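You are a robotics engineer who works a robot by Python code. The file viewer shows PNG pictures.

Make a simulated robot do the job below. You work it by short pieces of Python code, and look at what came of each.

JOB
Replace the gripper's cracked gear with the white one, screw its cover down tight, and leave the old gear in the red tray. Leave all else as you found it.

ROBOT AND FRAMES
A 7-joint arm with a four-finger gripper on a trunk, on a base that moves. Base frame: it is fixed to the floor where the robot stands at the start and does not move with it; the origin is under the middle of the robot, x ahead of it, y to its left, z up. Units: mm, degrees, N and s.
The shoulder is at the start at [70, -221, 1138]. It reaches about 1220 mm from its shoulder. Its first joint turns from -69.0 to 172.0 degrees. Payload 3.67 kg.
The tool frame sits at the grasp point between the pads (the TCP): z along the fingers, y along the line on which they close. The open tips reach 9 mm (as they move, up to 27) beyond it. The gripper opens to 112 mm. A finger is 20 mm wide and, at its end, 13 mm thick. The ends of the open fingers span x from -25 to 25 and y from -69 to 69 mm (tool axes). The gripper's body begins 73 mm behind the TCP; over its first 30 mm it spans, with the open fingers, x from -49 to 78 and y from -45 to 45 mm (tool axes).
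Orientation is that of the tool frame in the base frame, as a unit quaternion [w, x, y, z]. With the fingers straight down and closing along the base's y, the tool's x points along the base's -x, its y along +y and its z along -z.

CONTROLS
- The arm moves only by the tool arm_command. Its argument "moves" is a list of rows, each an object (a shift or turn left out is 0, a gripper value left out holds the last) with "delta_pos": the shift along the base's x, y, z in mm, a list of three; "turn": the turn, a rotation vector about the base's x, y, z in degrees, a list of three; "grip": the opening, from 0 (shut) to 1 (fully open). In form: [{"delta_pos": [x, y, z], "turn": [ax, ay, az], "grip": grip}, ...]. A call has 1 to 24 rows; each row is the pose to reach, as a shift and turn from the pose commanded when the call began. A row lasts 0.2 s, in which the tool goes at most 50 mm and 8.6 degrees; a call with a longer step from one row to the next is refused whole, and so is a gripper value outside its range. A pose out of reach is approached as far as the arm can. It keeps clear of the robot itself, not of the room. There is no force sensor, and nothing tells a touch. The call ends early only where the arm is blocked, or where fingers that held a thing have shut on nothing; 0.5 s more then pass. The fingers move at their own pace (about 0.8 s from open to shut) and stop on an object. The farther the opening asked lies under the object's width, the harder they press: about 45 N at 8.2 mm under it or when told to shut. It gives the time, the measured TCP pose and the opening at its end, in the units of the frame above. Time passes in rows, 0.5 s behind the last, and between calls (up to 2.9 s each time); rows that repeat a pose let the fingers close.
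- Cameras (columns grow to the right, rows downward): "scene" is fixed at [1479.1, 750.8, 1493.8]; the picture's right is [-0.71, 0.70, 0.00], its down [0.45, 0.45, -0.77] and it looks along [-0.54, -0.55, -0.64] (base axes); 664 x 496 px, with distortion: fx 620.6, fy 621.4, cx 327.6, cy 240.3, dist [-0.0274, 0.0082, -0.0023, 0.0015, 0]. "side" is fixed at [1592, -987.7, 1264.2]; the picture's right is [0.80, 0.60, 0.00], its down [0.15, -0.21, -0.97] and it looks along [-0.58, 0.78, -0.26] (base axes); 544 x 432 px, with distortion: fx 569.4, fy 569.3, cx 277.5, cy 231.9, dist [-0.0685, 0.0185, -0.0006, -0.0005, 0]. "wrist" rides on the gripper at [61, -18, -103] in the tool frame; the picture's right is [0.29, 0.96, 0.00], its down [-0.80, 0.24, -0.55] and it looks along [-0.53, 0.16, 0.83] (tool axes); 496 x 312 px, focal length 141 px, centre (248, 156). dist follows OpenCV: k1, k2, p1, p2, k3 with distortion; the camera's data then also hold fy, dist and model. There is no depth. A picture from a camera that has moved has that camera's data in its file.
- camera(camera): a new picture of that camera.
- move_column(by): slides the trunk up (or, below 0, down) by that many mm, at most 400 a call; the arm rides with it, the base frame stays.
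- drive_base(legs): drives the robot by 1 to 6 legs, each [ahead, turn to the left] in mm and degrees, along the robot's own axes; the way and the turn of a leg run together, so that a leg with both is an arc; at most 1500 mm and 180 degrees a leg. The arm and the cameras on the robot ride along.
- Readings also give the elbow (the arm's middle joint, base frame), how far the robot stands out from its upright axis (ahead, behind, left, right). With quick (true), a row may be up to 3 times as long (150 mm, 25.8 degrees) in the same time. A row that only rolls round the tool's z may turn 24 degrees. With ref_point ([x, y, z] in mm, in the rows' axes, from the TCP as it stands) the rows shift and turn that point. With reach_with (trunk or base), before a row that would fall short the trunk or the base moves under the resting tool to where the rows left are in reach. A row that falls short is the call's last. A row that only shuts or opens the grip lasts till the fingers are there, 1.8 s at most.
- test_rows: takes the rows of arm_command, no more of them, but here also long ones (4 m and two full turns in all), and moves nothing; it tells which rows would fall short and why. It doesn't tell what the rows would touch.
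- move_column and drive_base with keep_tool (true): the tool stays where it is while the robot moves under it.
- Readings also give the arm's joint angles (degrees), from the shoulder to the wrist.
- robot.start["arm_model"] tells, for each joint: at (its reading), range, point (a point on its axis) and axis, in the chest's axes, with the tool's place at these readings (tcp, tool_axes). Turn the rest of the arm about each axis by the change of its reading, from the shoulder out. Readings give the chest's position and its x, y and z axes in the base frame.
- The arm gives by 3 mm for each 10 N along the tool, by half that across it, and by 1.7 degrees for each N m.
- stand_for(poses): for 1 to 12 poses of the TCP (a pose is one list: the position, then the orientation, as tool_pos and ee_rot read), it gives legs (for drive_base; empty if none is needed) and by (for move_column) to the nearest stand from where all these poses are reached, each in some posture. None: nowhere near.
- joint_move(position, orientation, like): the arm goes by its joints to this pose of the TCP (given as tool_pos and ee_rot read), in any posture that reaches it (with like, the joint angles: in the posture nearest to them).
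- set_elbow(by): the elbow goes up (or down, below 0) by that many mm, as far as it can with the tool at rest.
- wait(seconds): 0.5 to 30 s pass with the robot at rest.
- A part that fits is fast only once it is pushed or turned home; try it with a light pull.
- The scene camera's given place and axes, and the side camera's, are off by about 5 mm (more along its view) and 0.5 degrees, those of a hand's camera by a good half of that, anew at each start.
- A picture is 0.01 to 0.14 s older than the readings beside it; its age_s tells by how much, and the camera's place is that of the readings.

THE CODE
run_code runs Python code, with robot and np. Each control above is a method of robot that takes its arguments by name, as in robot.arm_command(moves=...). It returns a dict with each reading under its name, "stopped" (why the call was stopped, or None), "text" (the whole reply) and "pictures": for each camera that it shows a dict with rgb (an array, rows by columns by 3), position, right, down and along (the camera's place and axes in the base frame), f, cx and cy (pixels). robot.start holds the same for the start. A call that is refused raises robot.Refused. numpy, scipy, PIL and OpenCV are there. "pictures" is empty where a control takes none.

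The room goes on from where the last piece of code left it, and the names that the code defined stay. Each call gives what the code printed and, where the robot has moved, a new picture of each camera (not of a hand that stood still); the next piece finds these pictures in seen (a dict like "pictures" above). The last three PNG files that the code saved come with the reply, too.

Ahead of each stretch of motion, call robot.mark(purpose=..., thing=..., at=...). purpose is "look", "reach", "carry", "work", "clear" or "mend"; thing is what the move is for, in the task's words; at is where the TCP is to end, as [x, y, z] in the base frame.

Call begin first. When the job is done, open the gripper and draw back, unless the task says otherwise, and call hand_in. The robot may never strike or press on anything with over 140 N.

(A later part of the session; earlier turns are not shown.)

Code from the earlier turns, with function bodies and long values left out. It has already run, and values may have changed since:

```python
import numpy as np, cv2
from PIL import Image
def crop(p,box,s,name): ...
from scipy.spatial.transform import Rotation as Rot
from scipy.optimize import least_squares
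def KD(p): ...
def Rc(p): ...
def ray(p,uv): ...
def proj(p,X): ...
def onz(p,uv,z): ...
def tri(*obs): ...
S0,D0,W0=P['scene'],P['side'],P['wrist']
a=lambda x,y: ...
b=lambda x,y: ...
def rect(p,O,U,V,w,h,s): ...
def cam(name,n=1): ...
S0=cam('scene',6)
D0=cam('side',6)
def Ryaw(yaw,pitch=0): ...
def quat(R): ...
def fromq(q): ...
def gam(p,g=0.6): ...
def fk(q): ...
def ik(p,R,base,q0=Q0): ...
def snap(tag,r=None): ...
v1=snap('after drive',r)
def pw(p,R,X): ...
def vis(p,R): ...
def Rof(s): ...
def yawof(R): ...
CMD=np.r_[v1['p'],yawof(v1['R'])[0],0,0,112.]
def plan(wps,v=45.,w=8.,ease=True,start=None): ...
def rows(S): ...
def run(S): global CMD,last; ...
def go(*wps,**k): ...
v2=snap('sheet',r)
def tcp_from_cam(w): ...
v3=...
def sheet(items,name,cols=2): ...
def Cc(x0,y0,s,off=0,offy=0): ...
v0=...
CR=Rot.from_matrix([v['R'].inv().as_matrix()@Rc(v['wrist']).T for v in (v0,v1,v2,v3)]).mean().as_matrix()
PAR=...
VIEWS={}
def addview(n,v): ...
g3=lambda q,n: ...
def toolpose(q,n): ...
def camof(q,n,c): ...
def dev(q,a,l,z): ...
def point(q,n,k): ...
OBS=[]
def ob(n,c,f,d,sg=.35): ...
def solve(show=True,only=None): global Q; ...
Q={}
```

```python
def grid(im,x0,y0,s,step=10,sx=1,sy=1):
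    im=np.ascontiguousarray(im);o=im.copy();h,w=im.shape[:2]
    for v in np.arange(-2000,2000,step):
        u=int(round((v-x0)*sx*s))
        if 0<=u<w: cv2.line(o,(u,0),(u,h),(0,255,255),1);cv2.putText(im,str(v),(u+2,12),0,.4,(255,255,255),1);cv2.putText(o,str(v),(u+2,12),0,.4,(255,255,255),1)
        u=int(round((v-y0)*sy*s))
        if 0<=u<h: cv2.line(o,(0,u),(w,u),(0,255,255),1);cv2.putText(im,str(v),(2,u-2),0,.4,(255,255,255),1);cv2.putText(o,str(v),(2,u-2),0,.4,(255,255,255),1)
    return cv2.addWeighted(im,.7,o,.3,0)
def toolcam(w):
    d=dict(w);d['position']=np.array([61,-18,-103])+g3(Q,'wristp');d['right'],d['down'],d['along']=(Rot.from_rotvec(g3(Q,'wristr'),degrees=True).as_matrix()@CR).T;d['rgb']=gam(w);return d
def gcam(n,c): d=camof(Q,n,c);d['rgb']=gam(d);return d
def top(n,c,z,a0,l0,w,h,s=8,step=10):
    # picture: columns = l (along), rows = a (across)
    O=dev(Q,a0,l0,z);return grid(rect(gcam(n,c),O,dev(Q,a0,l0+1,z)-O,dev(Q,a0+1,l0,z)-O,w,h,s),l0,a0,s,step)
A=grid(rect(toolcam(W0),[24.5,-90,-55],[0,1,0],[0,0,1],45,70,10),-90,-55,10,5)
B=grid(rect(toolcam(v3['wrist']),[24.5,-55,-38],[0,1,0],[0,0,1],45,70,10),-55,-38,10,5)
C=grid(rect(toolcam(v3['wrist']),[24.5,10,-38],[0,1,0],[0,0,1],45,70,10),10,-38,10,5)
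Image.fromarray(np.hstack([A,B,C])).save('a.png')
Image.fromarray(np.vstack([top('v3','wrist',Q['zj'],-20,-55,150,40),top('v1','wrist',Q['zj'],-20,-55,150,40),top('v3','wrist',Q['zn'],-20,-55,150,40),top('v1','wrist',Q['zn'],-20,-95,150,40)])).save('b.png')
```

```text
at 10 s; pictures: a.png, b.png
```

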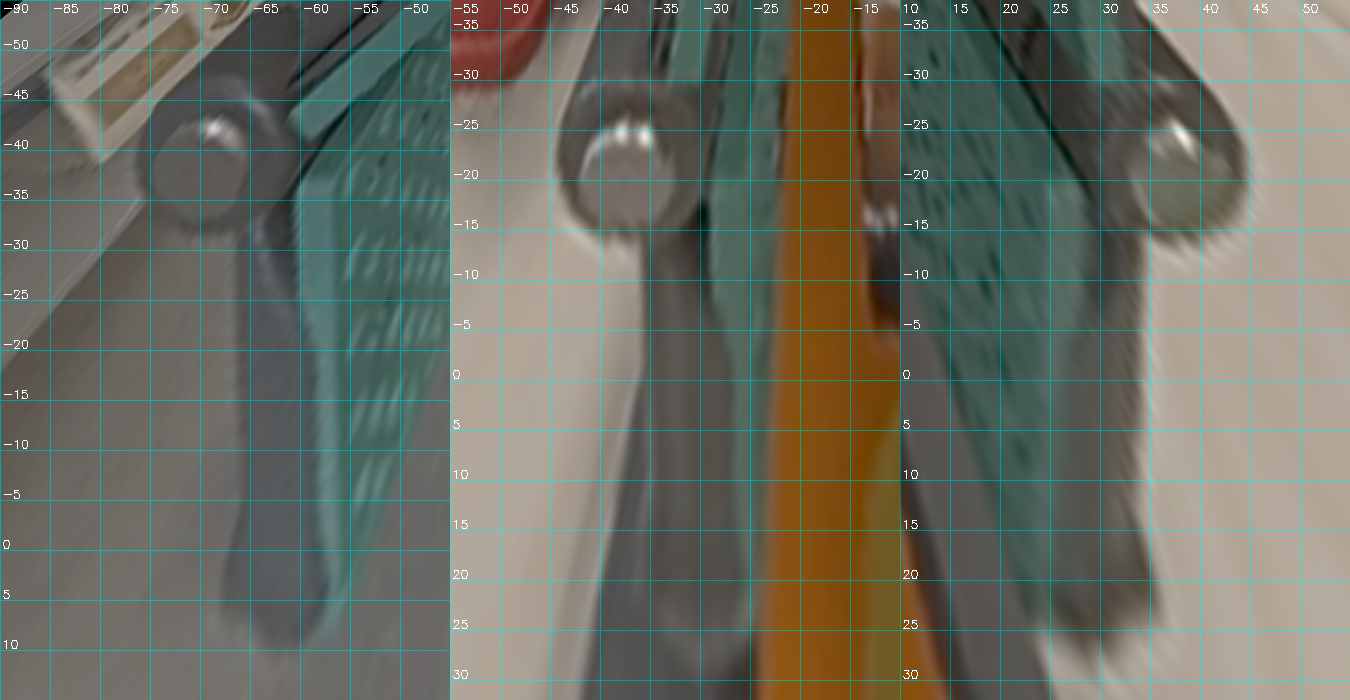

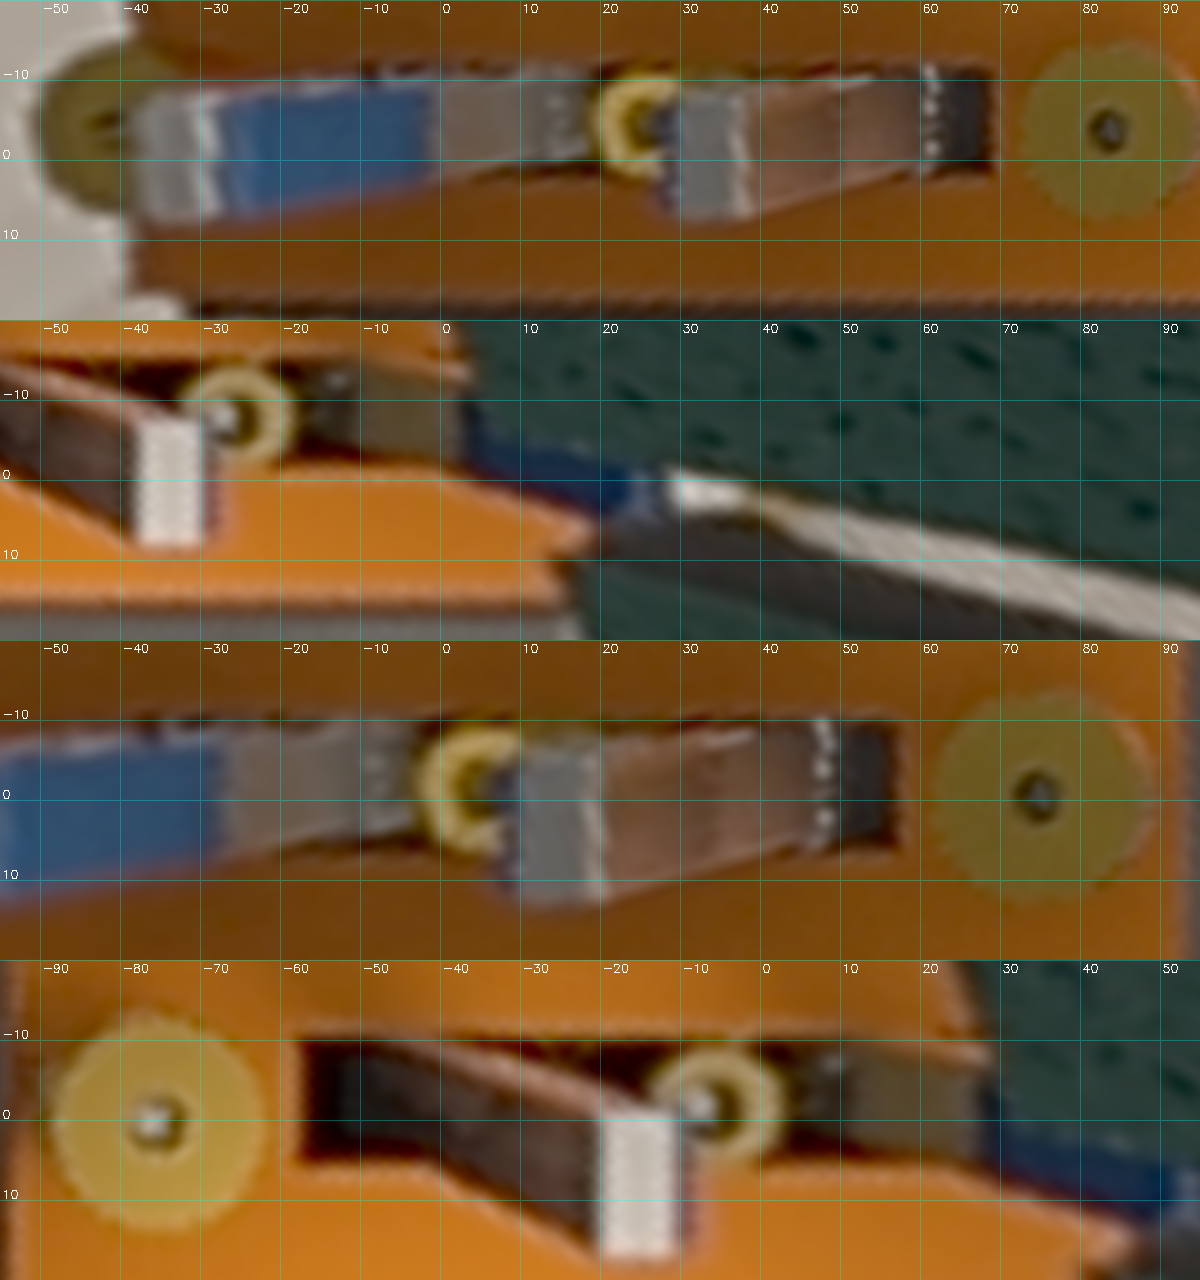

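```python
CMD[:3]+=[-.9,-.8,-1.2]
tipz=lambda w:27-64+np.sqrt(64**2-(w/2+13.2-24.5)**2)
NV=[3]
def look(tag=''):
    NV[0]+=1;n=f'v{NV[0]}';v=snap(tag,last);VIEWS[n]=v;p,R=tcp_from_cam(v['wrist']);v['pm']=(p+v['p'])/2;v['Rm']=Rot.from_quat([R.as_quat(),v['R'].as_quat()]).mean();v['cmd']=CMD.copy();v['r']={k:x for k,x in last.items() if k!='pictures'}
    print(n,'read-cmd',v['p']-CMD[:3],'cam-cmd',p-CMD[:3],'rot',yawof(v['Rm']));return n
def tooltop(n,z,r=30,s=10,step=5):
    # columns = tool y, rows = -tool x
    return grid(rect(toolcam(VIEWS[n]['wrist']),[r,-r,z],[0,1,0],[-1,0,0],2*r,2*r,s),-r,r,s,step,1,-1)
def around(n,X,name='b.png',h=40,s=8):
    it=[]
    for c in('scene','side'):
        u,v=proj(camof(Q,n,c),X).round().astype(int);it.append((VIEWS[n][c],(u-h,v-h,u+h,v+h),s));print(c,'origin',u-h,v-h)
    sheet(it,name)
robot.mark(purpose="reach",thing="left thumb nut of the cover",at=[980,148.2,855.5])
go([980,148.2,898,-92.5,0,0,40],[980,148.2,855.5],v=22)
n=look('at nut B')
Image.fromarray(tooltop(n,VIEWS[n]['pm'][2]-Q['zn'],40)).save('a.png');around(n,[980,148,850]);crop(gam(VIEWS[n]['wrist']),(130,20,370,240),5,'c.png')
```

```text
t 11.3 cmd [980.  148.2 855.5 -92.5   0.    0.   40. ] | pos [979.3 147.6 856.4] rot [-92.43   0.16   0.17] w 40.5 j7 156.1 stop None
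v4 read-cmd [-0.7 -0.6  0.9] cam-cmd [-0.79  0.42  2.18] rot [-92.5    0.14   0.07]
scene origin 242 191
side origin 315 220
at 11 s; pictures: scene, wrist, side, a.png, b.png, c.png
```

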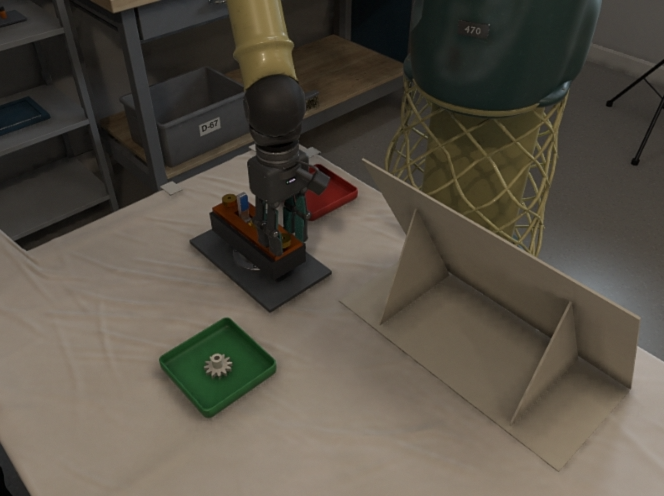

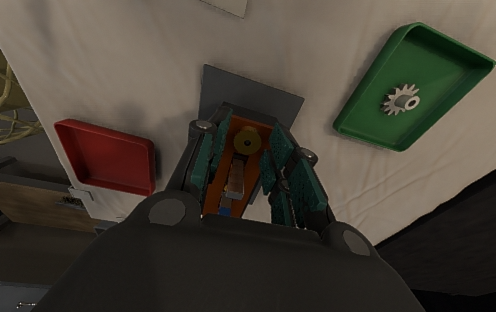

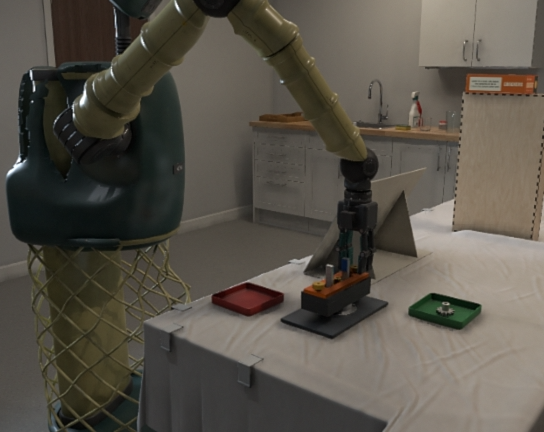

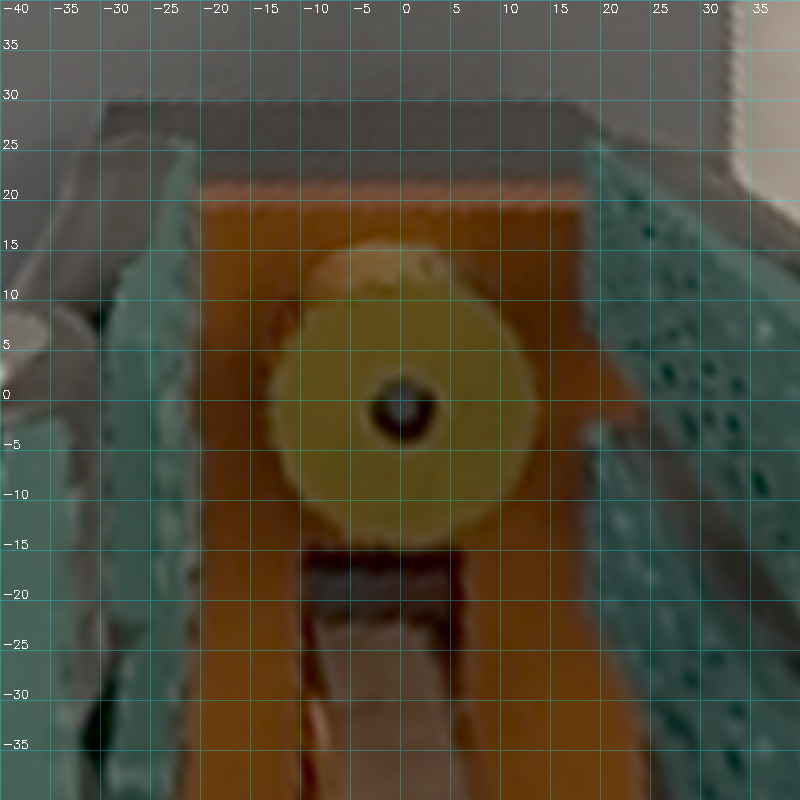

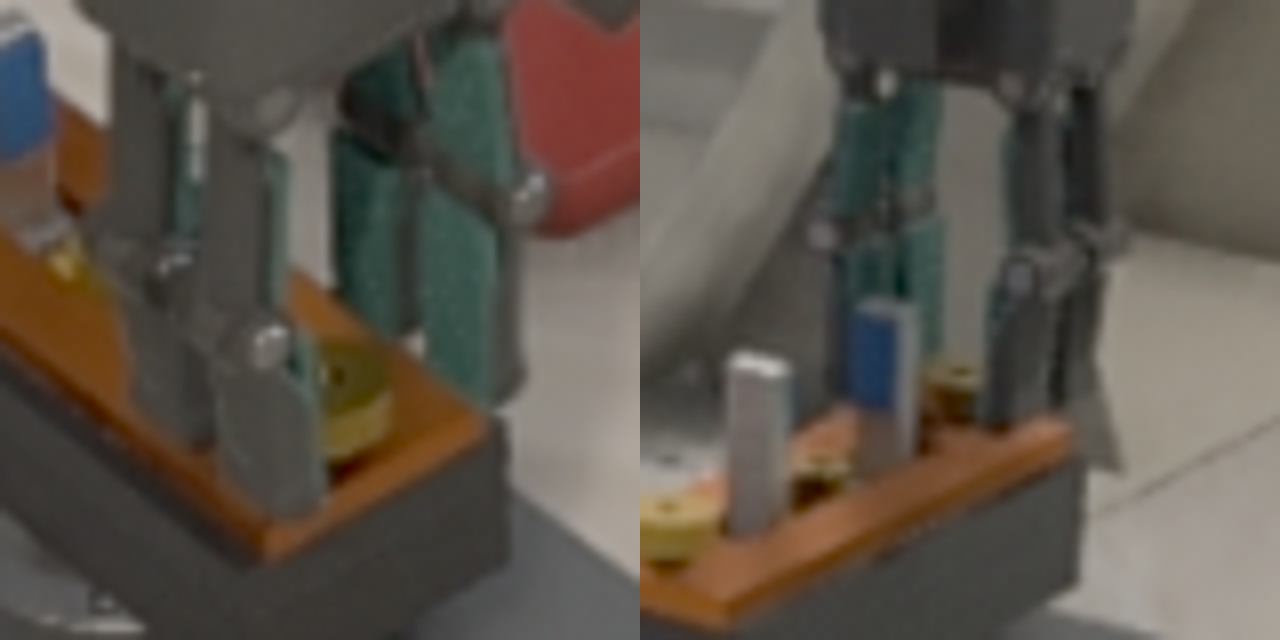

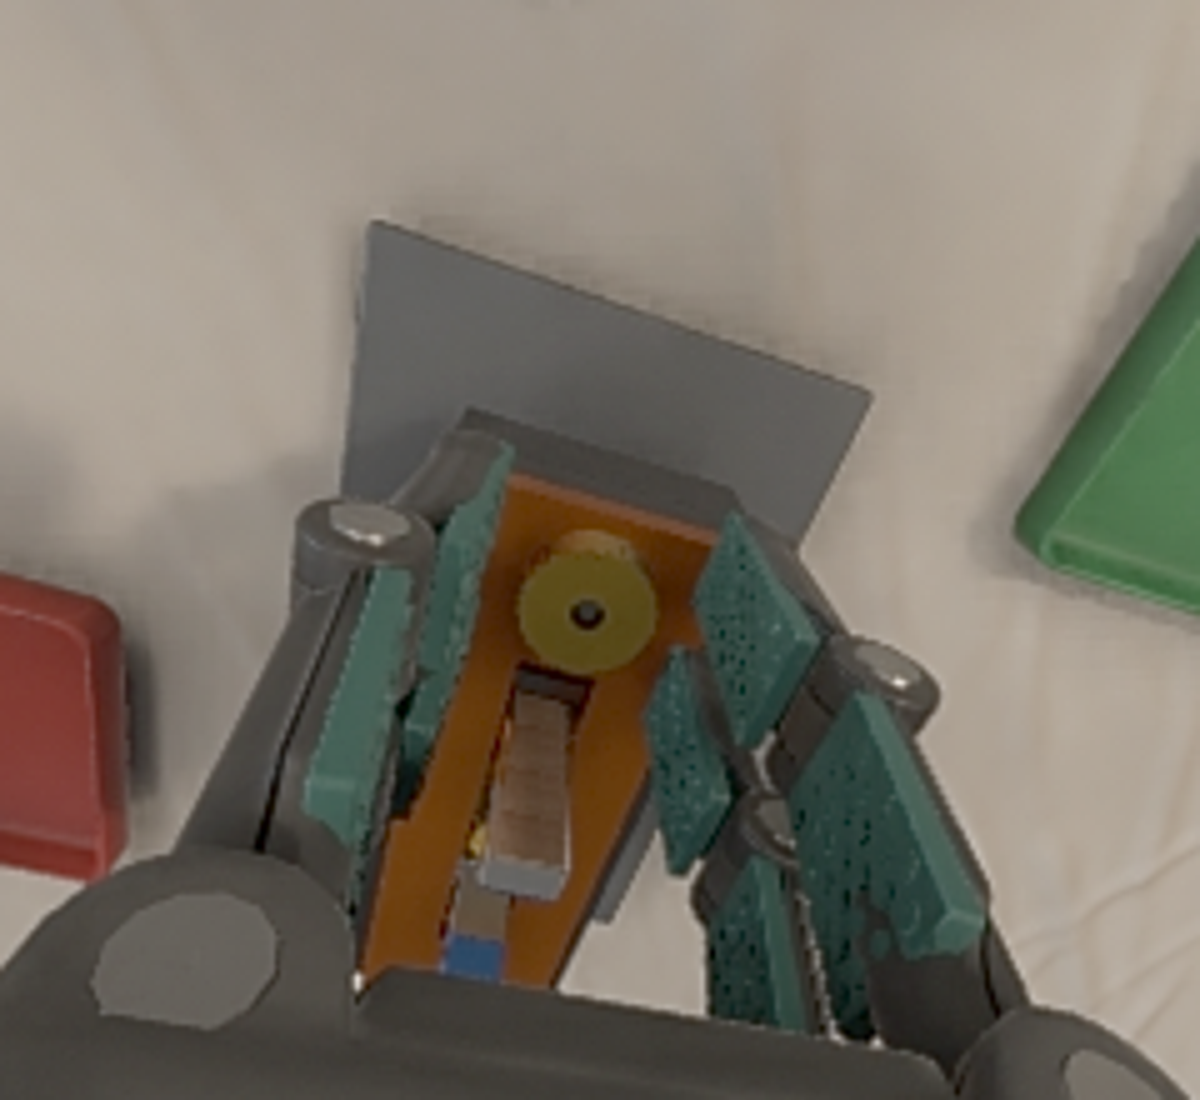

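```python
addview('v4',VIEWS['v4']);PAR['t40']=(26.3,.5)
ob('v4','wrist',Cc(130,20,5),{('plate',-1,1):(371,222),('plate',1,1):(873,396),('plate',1,-1):(609,923),('nut',1):(587,614),('slot',-1,1):(522,661),('slot',1,1):(596,679),('jaw',1):(519,882),
 ('to',1,1):(735,513),('ti',1,1):(695,598),('ti',-1,1):(675,647),('to',-1,1):(644,718),('to',1,-1):(512,446),('kn',1,-1):(371,524),('kn',1,1):(885,667)})
solve()
def circfit(im,s,c0,r0,ang=None,dr=2.2,ch=None):
    # im rectified (s px/mm); returns centre (col,row in mm) and radius
    f=cv2.GaussianBlur(im.astype(np.float32),(0,0),s*.25);c=np.array(c0,float);r=r0
    th=np.radians(np.arange(0,360,4) if ang is None else ang)
    for it in range(3):
        rr=r+np.arange(-dr,dr,.1);X=((c[0]+np.outer(np.cos(th),rr))*s).astype(np.float32);Y=((c[1]+np.outer(np.sin(th),rr))*s).astype(np.float32)
        pr=cv2.remap(f,X,Y,cv2.INTER_LINEAR);g=np.gradient(pr,axis=1);g=np.linalg.norm(g,axis=2) if ch is None else -(g@np.array(ch,float))
        e=rr[g.argmax(1)];pts=c+np.c_[np.cos(th),np.sin(th)]*e[:,None]
        o=least_squares(lambda x:np.linalg.norm(pts-x[:2],axis=1)-x[2],[*c,r],loss='cauchy',f_scale=.25);c,r=o.x[:2],o.x[2]
    return c,r,np.median(np.abs(o.fun))
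def toolcirc(n,z,r0,xy=(0,0),**k):
    im=rect(toolcam(VIEWS[n]['wrist']),[xy[0]+30,xy[1]-30,z],[0,1,0],[-1,0,0],60,60,8);c,r,e=circfit(im,8,(30,30),r0,**k);return np.array([xy[0]+30-c[1],xy[1]-30+c[0],r,e])
p,R=toolpose(Q,'v4');print(p,'nut',point(Q,'v4',('nut',1)),toolcirc('v4',p[2]-Q['zn'],13,ch=(-1,1.2,0)),toolcirc('v4',p[2]-Q['zn'],3.2,dr=1.2,ch=(-1,-1,0)))
```

```text
x0=976.69±0.33, y0=73.14±0.34, psi=-2.47±0.11, zp=748.81±0.77, zc=819.74±0.70, zn=836.38±0.74, zh=828.19±0.78, zj=866.83±0.68, pa=68.66±0.23, pl=118.72±0.28, ca=28.81±0.20, cl=89.96±0.27, nl=75.06±0.31, jl=33.36±0.43, sa=8.70±0.21, sl=50.69±0.31, wx=1180.28±0.73, wy=219.30±0.86, wz=767.16±0.99, kx=24.89±0.23, ky=12.97±0.18, kz=47.80±0.31, t112=8.69±0.45, t47=25.69±0.48, fo=24.42±0.14, fi=5.47±0.15, scenep0=-1.72±2.67, scener0=0.36±0.13, scenep1=-2.56±2.35, scener1=-0.42±0.14, scenep2=-3.81±2.80, scener2=-0.30±0.14, sidep0=0.00±3.77, sider0=-0.04±0.12, sidep1=2.84±2.37, sider1=-0.27±0.16, sidep2=-1.47±3.64, sider2=-0.00±0.17, wristp0=-0.47±0.29, wristr0=-0.20±0.09, wristp1=0.04±0.24, wristr1=-0.08±0.11, wristp2=4.71±0.51, wristr2=-0.31±0.08, v0p0=0.11±0.49, v0p1=0.14±0.49, v0p2=0.07±0.47, v1p0=-0.51±0.40, v1p1=-0.04±0.42, v1p2=-0.24±0.40, v3p0=-0.06±0.35, v3p1=-0.51±0.38, v3p2=0.89±0.41, v4p0=0.45±0.35, v4p1=0.36±0.39, v4p2=-0.48±0.42, t40=26.28±0.42
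rms 0.8535563403884673
('v1', 'wrist', ('cov', 1, -1)) [ 2.4  -2.07]
('v3', 'scene', ('to', 1, -1)) [-2.3  -1.47]
('v4', 'wrist', ('to', 1, 1)) [-2.24 -0.62]
('v4', 'wrist', ('to', 1, -1)) [2.4  0.23]
[979.71 148.47 856.56] nut [979.92 148.14 836.38] [-0.42  0.15 13.46  0.22] [-0.44  0.15  3.1   0.09]
at 11 s; pictures: none, as the robot has not moved
```

```python
def st(**k):
    s=CMD.copy() if 'base' not in k else np.array(k['base'],float).copy()
    for i,nm in enumerate(['x','y','z','yaw','pitch','roll','w']):
        if nm in k: s[i]=k[nm]
    return s
robot.mark(purpose="work",thing="left thumb nut of the cover",at=[980.1,148,855.3])
s1=st(x=980.1,y=148.0,z=855,w=36);s2=st(base=s1,w=13)
run([s1,s2]+plan([st(base=s2,yaw=-2.5,z=855.4)],w=15,start=s2))
def nutcheck(tag,X):
    n=look(tag);p=VIEWS[n]['pm']
    Image.fromarray(tooltop(n,20,45,8)).save('a.png');around(n,X)
    print('ring',toolcirc(n,20,13.3,ch=(-1,1.2,0)),'hole',toolcirc(n,20,3.1,dr=1.5,ch=(-1,-1,0)));return n
nutcheck('B 90',[980,148,850])
```

```text
t 13.9 cmd [980.1 148.  855.4  -2.5   0.    0.   13. ] | pos [979.4 147.7 856.2] rot [-2.41  0.   -0.11] w 21.5 j7 77.7 stop None
v5 read-cmd [-0.7 -0.3  0.8] cam-cmd [-0.05  1.49  0.83] rot [-2.41 -0.07 -0.09]
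scene origin 242 191
side origin 315 220
ring [-1.09 -2.7  12.31  0.53] hole [-0.66 -0.18  2.97  0.09]
at 14 s; pictures: scene, wrist, side, a.png, b.png
```

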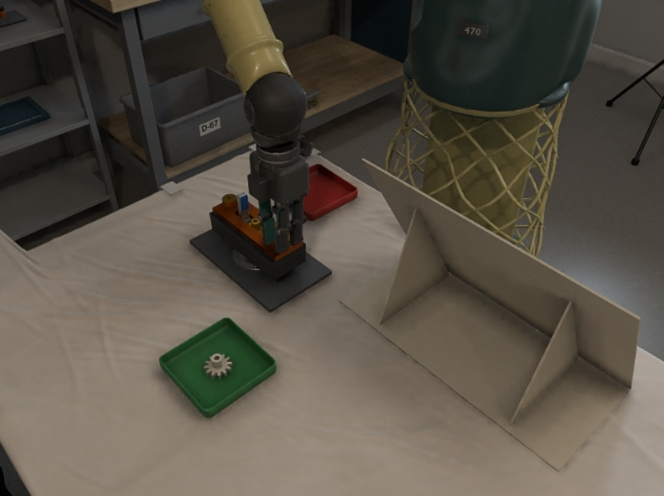

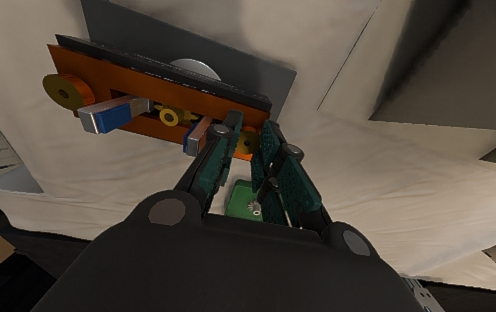

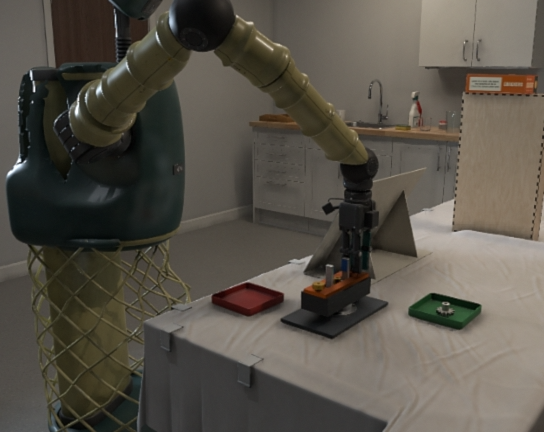

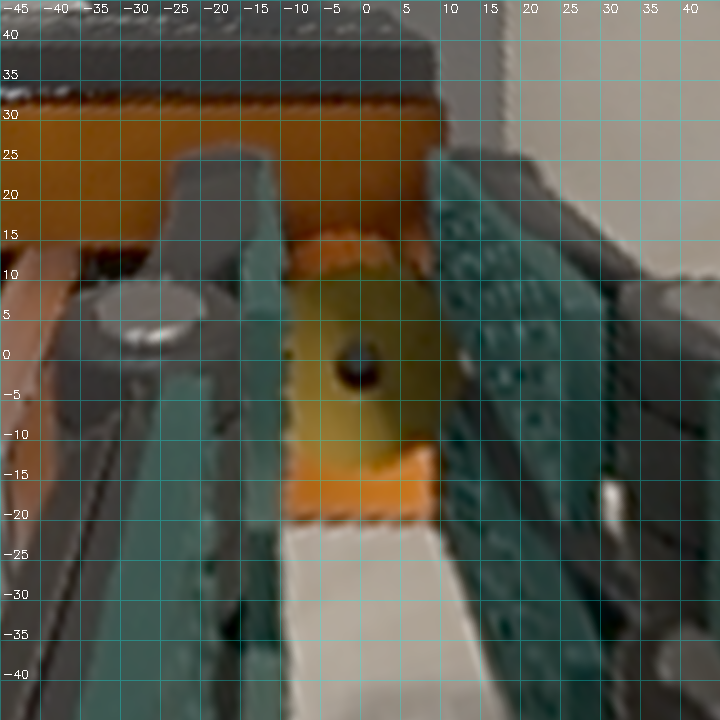

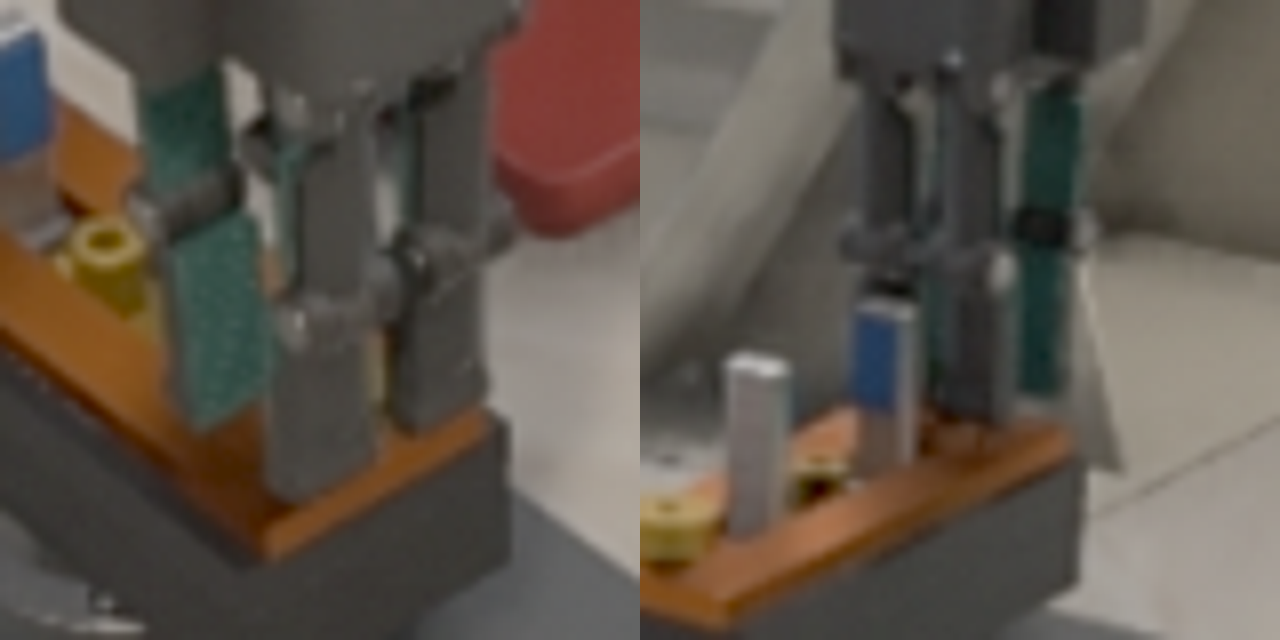

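```python
S=plan([st(yaw=232.5,z=857.5)],w=20);t=robot.test_rows(moves=rows(S));print(t['text'])
r=run(S);print(r['text'])
nutcheck('B 325',[980,148,850])
```

```text
would fall short: row 10 (row 10: the arm would meet the robot's body; short by 0.0 mm and 5.0 degrees; another posture of the arm reaches the last pose; with reach_with the robot looks for a place from which the rows are in reach)
t 16.9 cmd [980.1 148.  857.5 232.5   0.    0.   13. ] | pos [979.7 147.7 856.9] rot [-127.43    0.2     0.15] w 21.5 j7 -152.0 stop None
clock: 16.9
tool_pos: [979.7, 147.7, 856.9]
ee_rot: [-0.002, 0.897, 0.443, -0.001]
grip_width: 21.5
joint angles: [109.9, 38.4, 56.8, 105.9, -79.5, -66.5, -152.0]
elbow: [872.7, -282.1, 1264.3]
joints allow a turn about the tool's z of: [360.0, -20.0]
trunk travel left (down, up): [-586.0, 254.0]
robot x, y, heading: [242.9, 44.7, 20.3]
stands out: [790.0, 280.0, 300.0, 616.0]
chest position: [247.3, 43.0, 1137.7]
chest axes: [[0.9398, 0.3416, -0.0004], [-0.3416, 0.9398, 0.0003], [0.0005, -0.0001, 1.0]]
v6 read-cmd [-0.4 -0.3 -0.6] cam-cmd [-1.61  2.3  -1.19] rot [-127.42    0.23    0.07]
scene origin 242 191
side origin 315 220
ring [ 1.43  0.23 15.14  0.76] hole [-0.48 -0.34  3.1   0.1 ]
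at 17 s; pictures: scene, wrist, side, a.png, b.png
```

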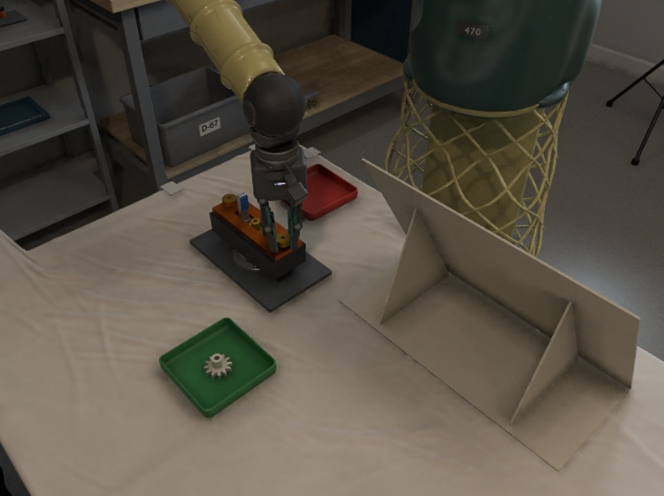

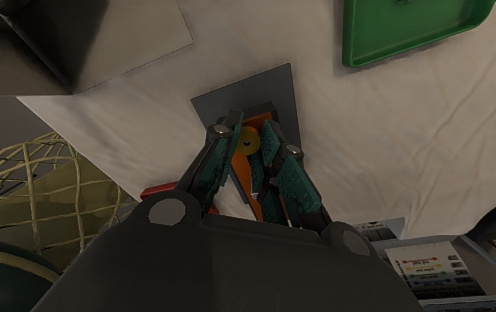

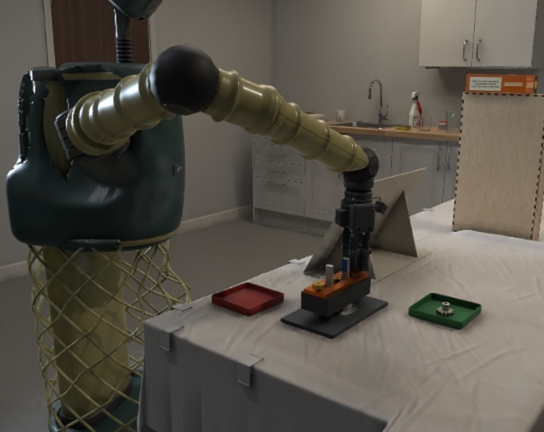

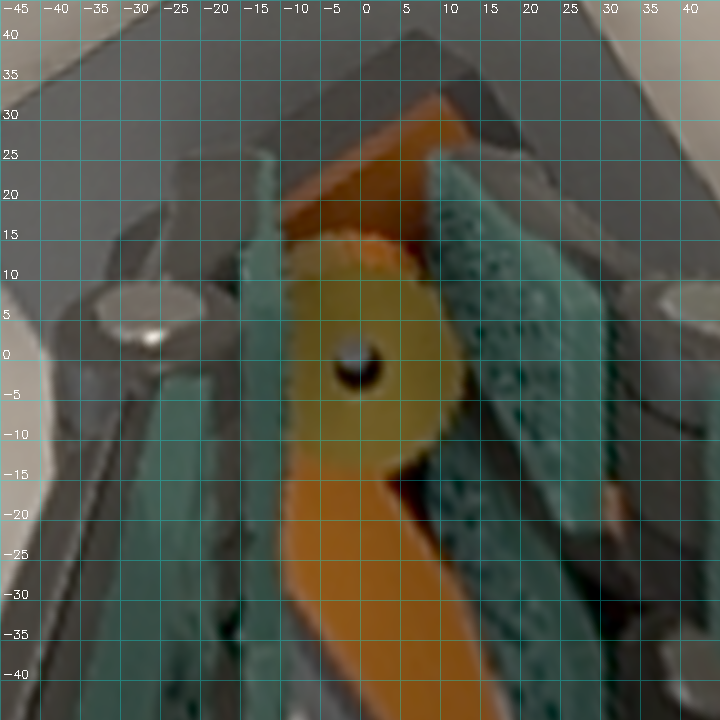

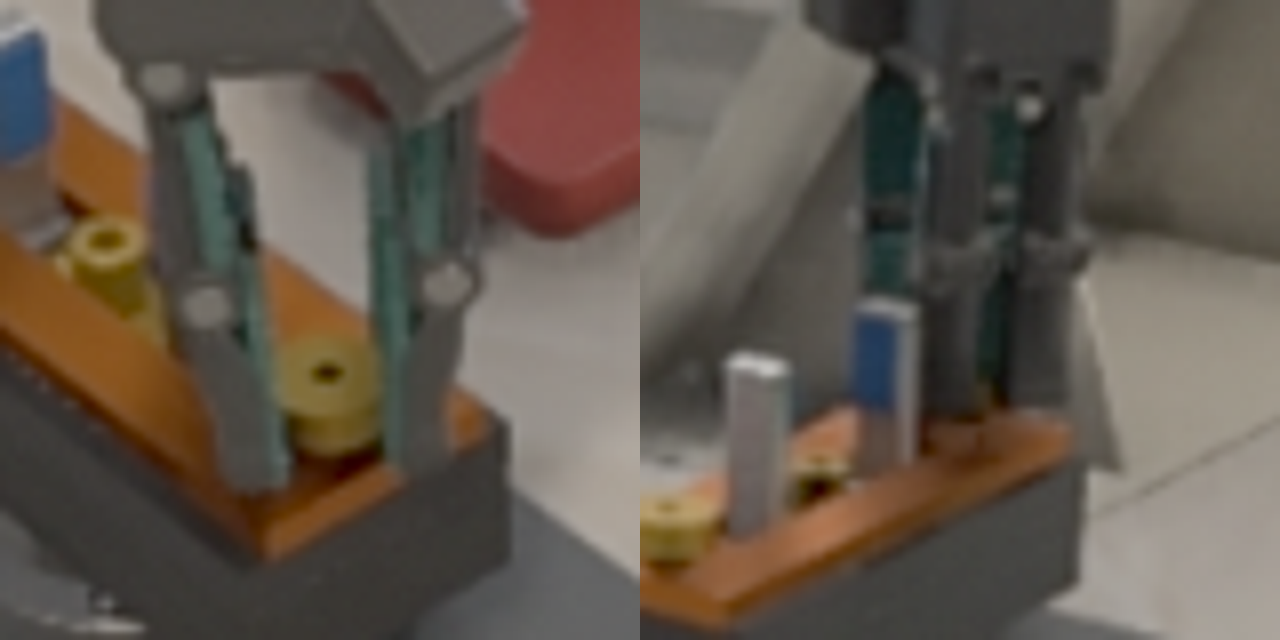

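```python
def blob(p,uv,r=3):
    u,v=np.round(uv).astype(int);g=p['rgb'][v-r:v+r+1,u-r:u+r+1,:2].astype(float).mean(2);Y,X=np.mgrid[v-r:v+r+1,u-r:u+r+1]
    f=lambda x:(x[4]+x[6]*(X-u)+x[7]*(Y-v)-x[5]*np.exp(-(X-x[0])**2/2/x[2]**2-(Y-x[1])**2/2/x[3]**2)-g).ravel()
    i=np.unravel_index(g.argmin(),g.shape);return least_squares(f,[X[i],Y[i],1.2,.9,g.max(),np.ptp(g),0,0]).x[:2]
def nutz(n,side,c='scene',z0=None):
    X=point(Q,n,('nut',side));cm=camof(Q,n,c);ref=blob(VIEWS['v0'][c],proj(cm,X));d=proj(cm,X+[0,0,1])-proj(cm,X)
    b=blob(VIEWS[n][c],ref+d*(z0 or 0));return ((b-ref)@d/(d@d)).round(2),(b-ref).round(2)
print(nutz('v3',1),nutz('v6',1))
sheet([(tooltop(n,20,10,20,100),(0,0,400,400),1) for n in('v4','v5','v6')],'a.png',3)
```

```text
(np.float64(-0.07), array([0.25, 0.02])) (np.float64(0.72), array([-0.22, -0.32]))
at 17 s; pictures: a.png
```

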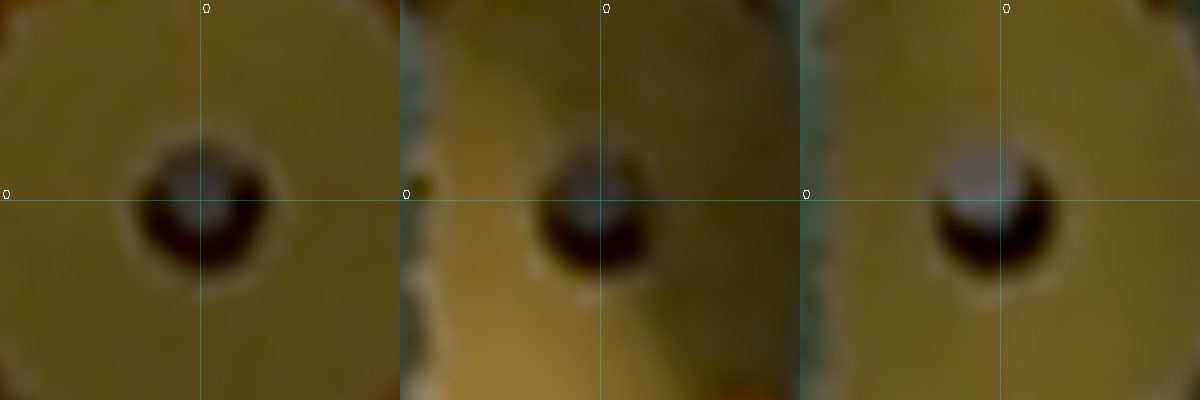

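```python
def chk(S):
    t=robot.test_rows(moves=rows(S[:24]))['text']
    if 'every row' not in t: print(t)
    return 'every row' in t
NB=np.array([980.3,147.9])
s1=st(w=28);S=[s1]+plan([st(base=s1,x=NB[0],y=NB[1],yaw=-97.5,z=855.8)],w=23,start=s1)
ok=chk(S)
if ok:
    r=run(S);print(r['elbow'],r['joint angles'])
    n=look('B regrip');print('hole',toolcirc(n,20,3.1,dr=1.5,ch=(-1,-1,0)),'ring',toolcirc(n,20,13.3,ch=(-1,1.2,0),ang=np.r_[50:130:4,230:310:4]))
    Image.fromarray(tooltop(n,20,45,8)).save('c.png')
    s1=st(w=13);S=[s1]+plan([st(base=s1,yaw=232.5,z=860)],w=23,start=s1)
    if chk(S):
        r=run(S);print(r['elbow'],r['joint angles'])
        n=nutcheck('B 655',[980,148,850]);print(nutz(n,1,z0=2))
```

```text
would fall short: row 10, 11, 12, 13, 14, 15, 16, 17 (row 10: joint 7 at its end (1 is at the shoulder); short by 0.0 mm and 151.0 degrees; another posture of the arm reaches the last pose; with reach_with the robot looks for a place from which the rows are in reach)
at 17 s; pictures: scene, wrist, side
```

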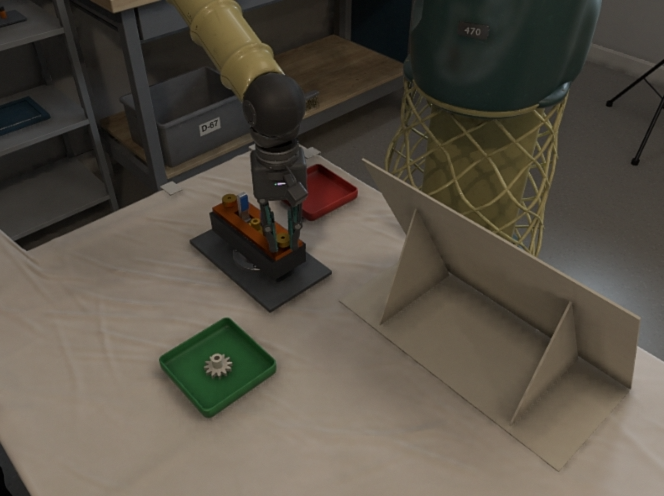

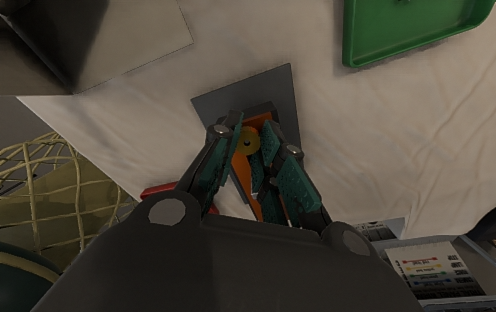

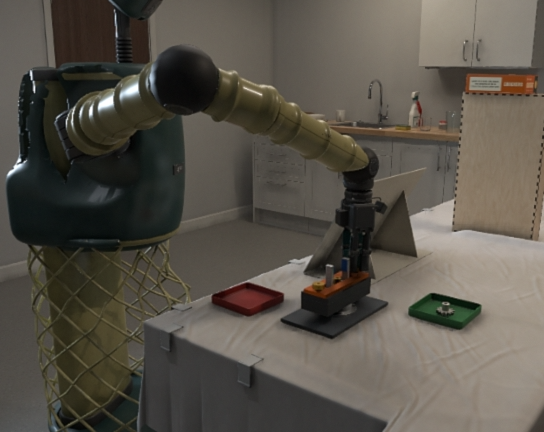

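```python
def rows(S):
    out=[]
    for s in S:
        if np.abs(np.r_[s[4:6],CMD[4:6]]).max()<1e-6: tv=[0,0,s[3]-CMD[3]]
        else: tv=(Rof(s)*Rof(CMD).inv()).as_rotvec(degrees=True)
        out.append(dict(delta_pos=[float(x) for x in s[:3]-CMD[:3]],turn=[float(x) for x in tv],grip=float(np.clip(s[6]/112,0,1))))
    return out
s1=st(w=28);S=[s1]+plan([st(base=s1,x=NB[0],y=NB[1],yaw=-97.5,z=855.8)],w=23,start=s1)
ok=chk(S)
if ok:
    r=run(S);print(r['elbow'],r['joint angles'])
    n=look('B regrip');print('hole',toolcirc(n,20,3.1,dr=1.5,ch=(-1,-1,0)),'ring',toolcirc(n,20,13.3,ch=(-1,1.2,0),ang=np.r_[50:130:4,230:310:4]))
    Image.fromarray(tooltop(n,20,45,8)).save('c.png')
    s1=st(w=13);S=[s1]+plan([st(base=s1,yaw=232.5,z=860)],w=23,start=s1)
    if chk(S):
        r=run(S);print(r['elbow'],r['joint angles'])
        n=nutcheck('B 655',[980,148,850]);print(nutz(n,1,z0=2))
```

```text
t 21.2 cmd [980.3 147.9 855.8 -97.5   0.    0.   28. ] | pos [979.3 147.7 856. ] rot [-97.87   0.23   0.26] w 27.5 j7 159.2 stop None
[809.8, -112.6, 1442.6] [130.8, 14.5, 21.0, 105.8, -44.1, -37.2, 159.2]
v7 read-cmd [-1.  -0.2  0.2] cam-cmd [-0.74  1.8  -0.34] rot [-97.8    0.22   0.18]
hole [-1.51  0.31  3.27  0.09] ring [ 0.41 -0.3  15.21  0.23]
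t 25.3 cmd [980.3 147.9 860.  232.5   0.    0.   13. ] | pos [979.6 147.8 857.2] rot [-127.28    0.1    -0.05] w 21.9 j7 -151.9 stop None
[872.4, -281.2, 1264.5] [109.9, 38.4, 56.9, 105.9, -79.7, -66.8, -151.9]
v8 read-cmd [-0.7 -0.1 -2.8] cam-cmd [-1.49  1.45 -2.64] rot [-127.23    0.1    -0.13]
scene origin 242 191
side origin 315 220
ring [-0.91 -1.17 13.79  0.88] hole [-0.84 -0.17  3.03  0.1 ]
(np.float64(1.68), array([-0.17, -0.78]))
at 25 s; pictures: scene, wrist, side, c.png, a.png, b.png
```

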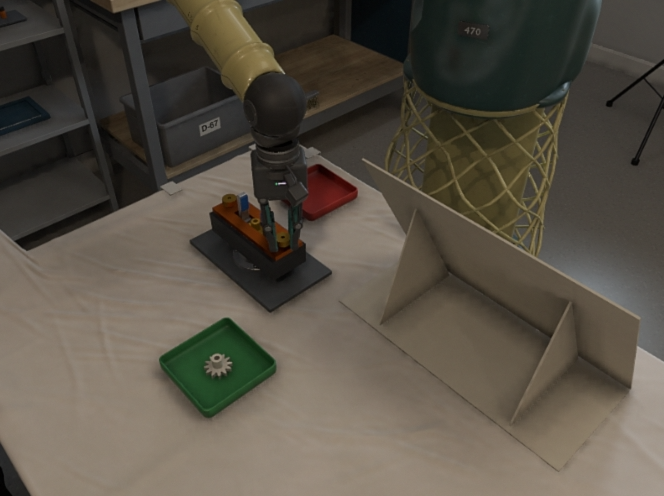

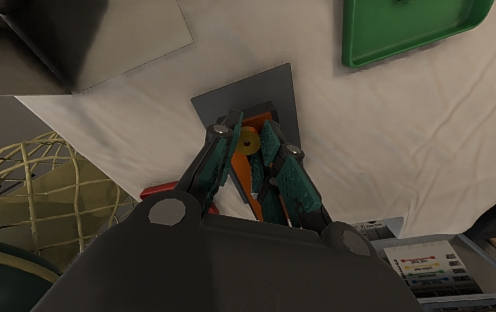

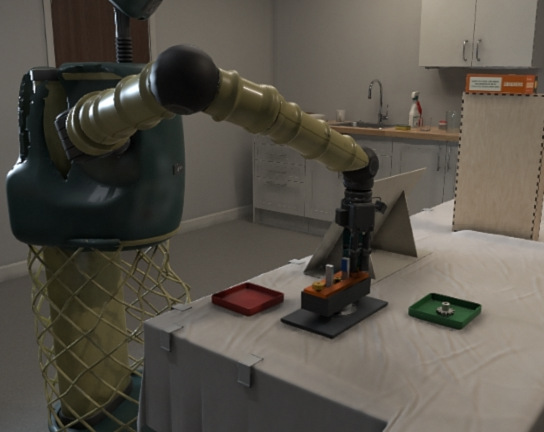

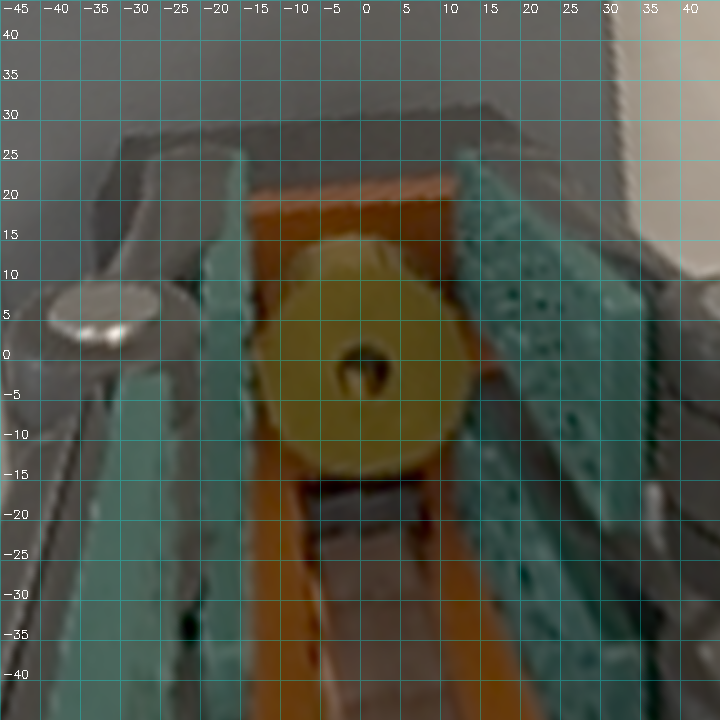

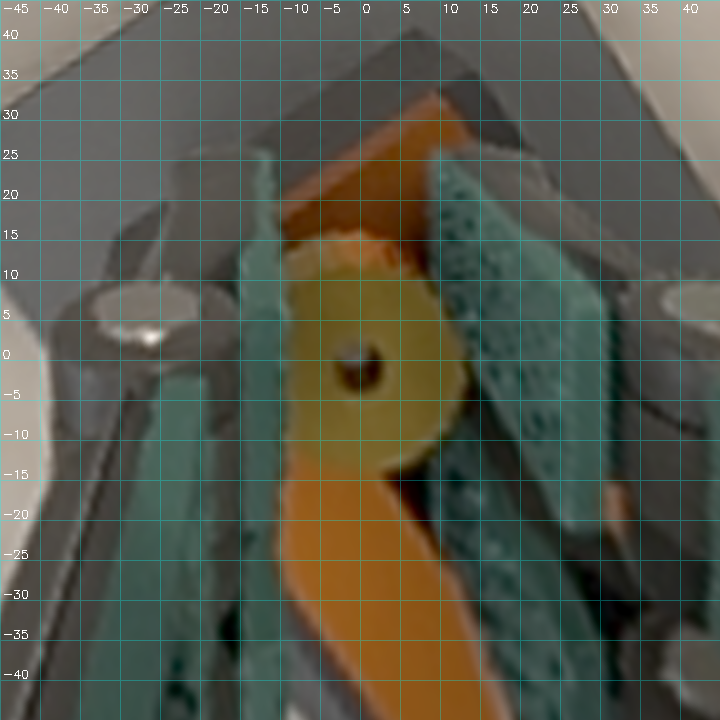

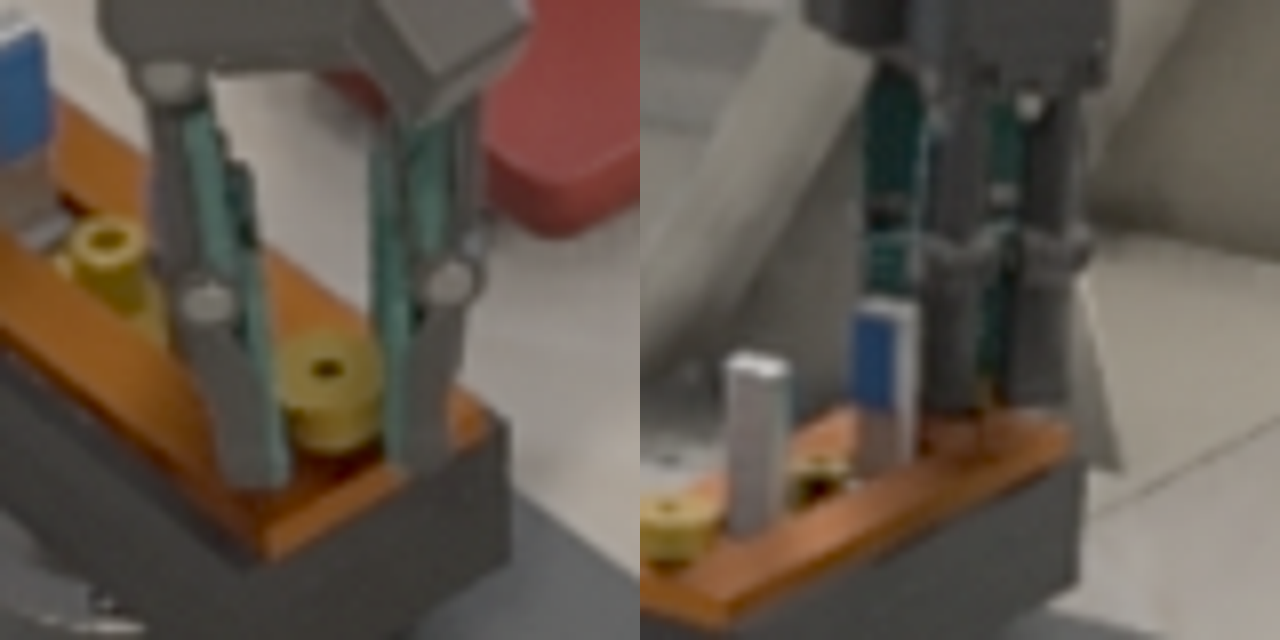

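```python
def back(N,z,yaw,w=28):
    s1=st(w=w);S=[s1]+plan([st(base=s1,x=N[0],y=N[1],yaw=yaw,z=z)],w=23,start=s1)
    assert chk(S);return run(S)
def stroke(z,yaw,w=23,g=13):
    s1=st(w=g);S=([s1] if CMD[6]!=g else [])+plan([st(base=s1,yaw=yaw,z=z)],w=w,start=s1)
    assert chk(S);return run(S)
turnsB=655
for k in range(2):
    z=855.2+turnsB/360
    back(NB,z,-97.5);stroke(z+4.5,232.5);turnsB+=330
    n=nutcheck('B %d'%turnsB,[980,148,850]);h=nutz(n,1,z0=turnsB/360);print(turnsB,h)
    if abs(h[0]-turnsB/360)>1 or VIEWS[n]['pm'][2]-CMD[2]>-1.2: break
```

```text
t 29.6 cmd [980.3  147.9  857.02 -97.5    0.     0.    28.  ] | pos [979.2 148.1 857.3] rot [-97.7   -0.24  -0.1 ] w 27.9 j7 157.5 stop None
t 33.8 cmd [980.3  147.9  861.52 232.5    0.     0.    13.  ] | pos [979.5 148.6 859.3] rot [-127.02    0.1     0.21] w 23.7 j7 -152.1 stop None
v9 read-cmd [-0.8   0.7  -2.22] cam-cmd [-0.6   1.39 -3.21] rot [-127.1     0.18    0.15]
scene origin 242 191
side origin 315 220
ring [ 0.46 -1.16 15.    0.58] hole [-1.33 -0.01  3.09  0.07]
985 (np.float64(2.55), array([-0.17, -1.19]))
t 38.8 cmd [980.3  147.9  857.94 -97.5    0.     0.    28.  ] | pos [978.5 148.9 858.7] rot [-97.46  -0.1    0.24] w 28.4 j7 155.7 stop None
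t 42.8 cmd [980.3  147.9  862.44 232.5    0.     0.    13.  ] | pos [979.2 147.6 859.8] rot [-127.54    0.05   -0.15] w 21.8 j7 -151.7 stop None
v10 read-cmd [-1.1  -0.3  -2.64] cam-cmd [ 0.54  0.54 -2.94] rot [-127.5     0.01   -0.13]
scene origin 242 191
side origin 315 220
ring [-0.61 -1.19 13.65  0.98] hole [-0.89 -0.19  2.87  0.07]
1315 (np.float64(3.49), array([-0.14, -1.63]))
at 43 s; pictures: scene, wrist, side, a.png, b.png
```

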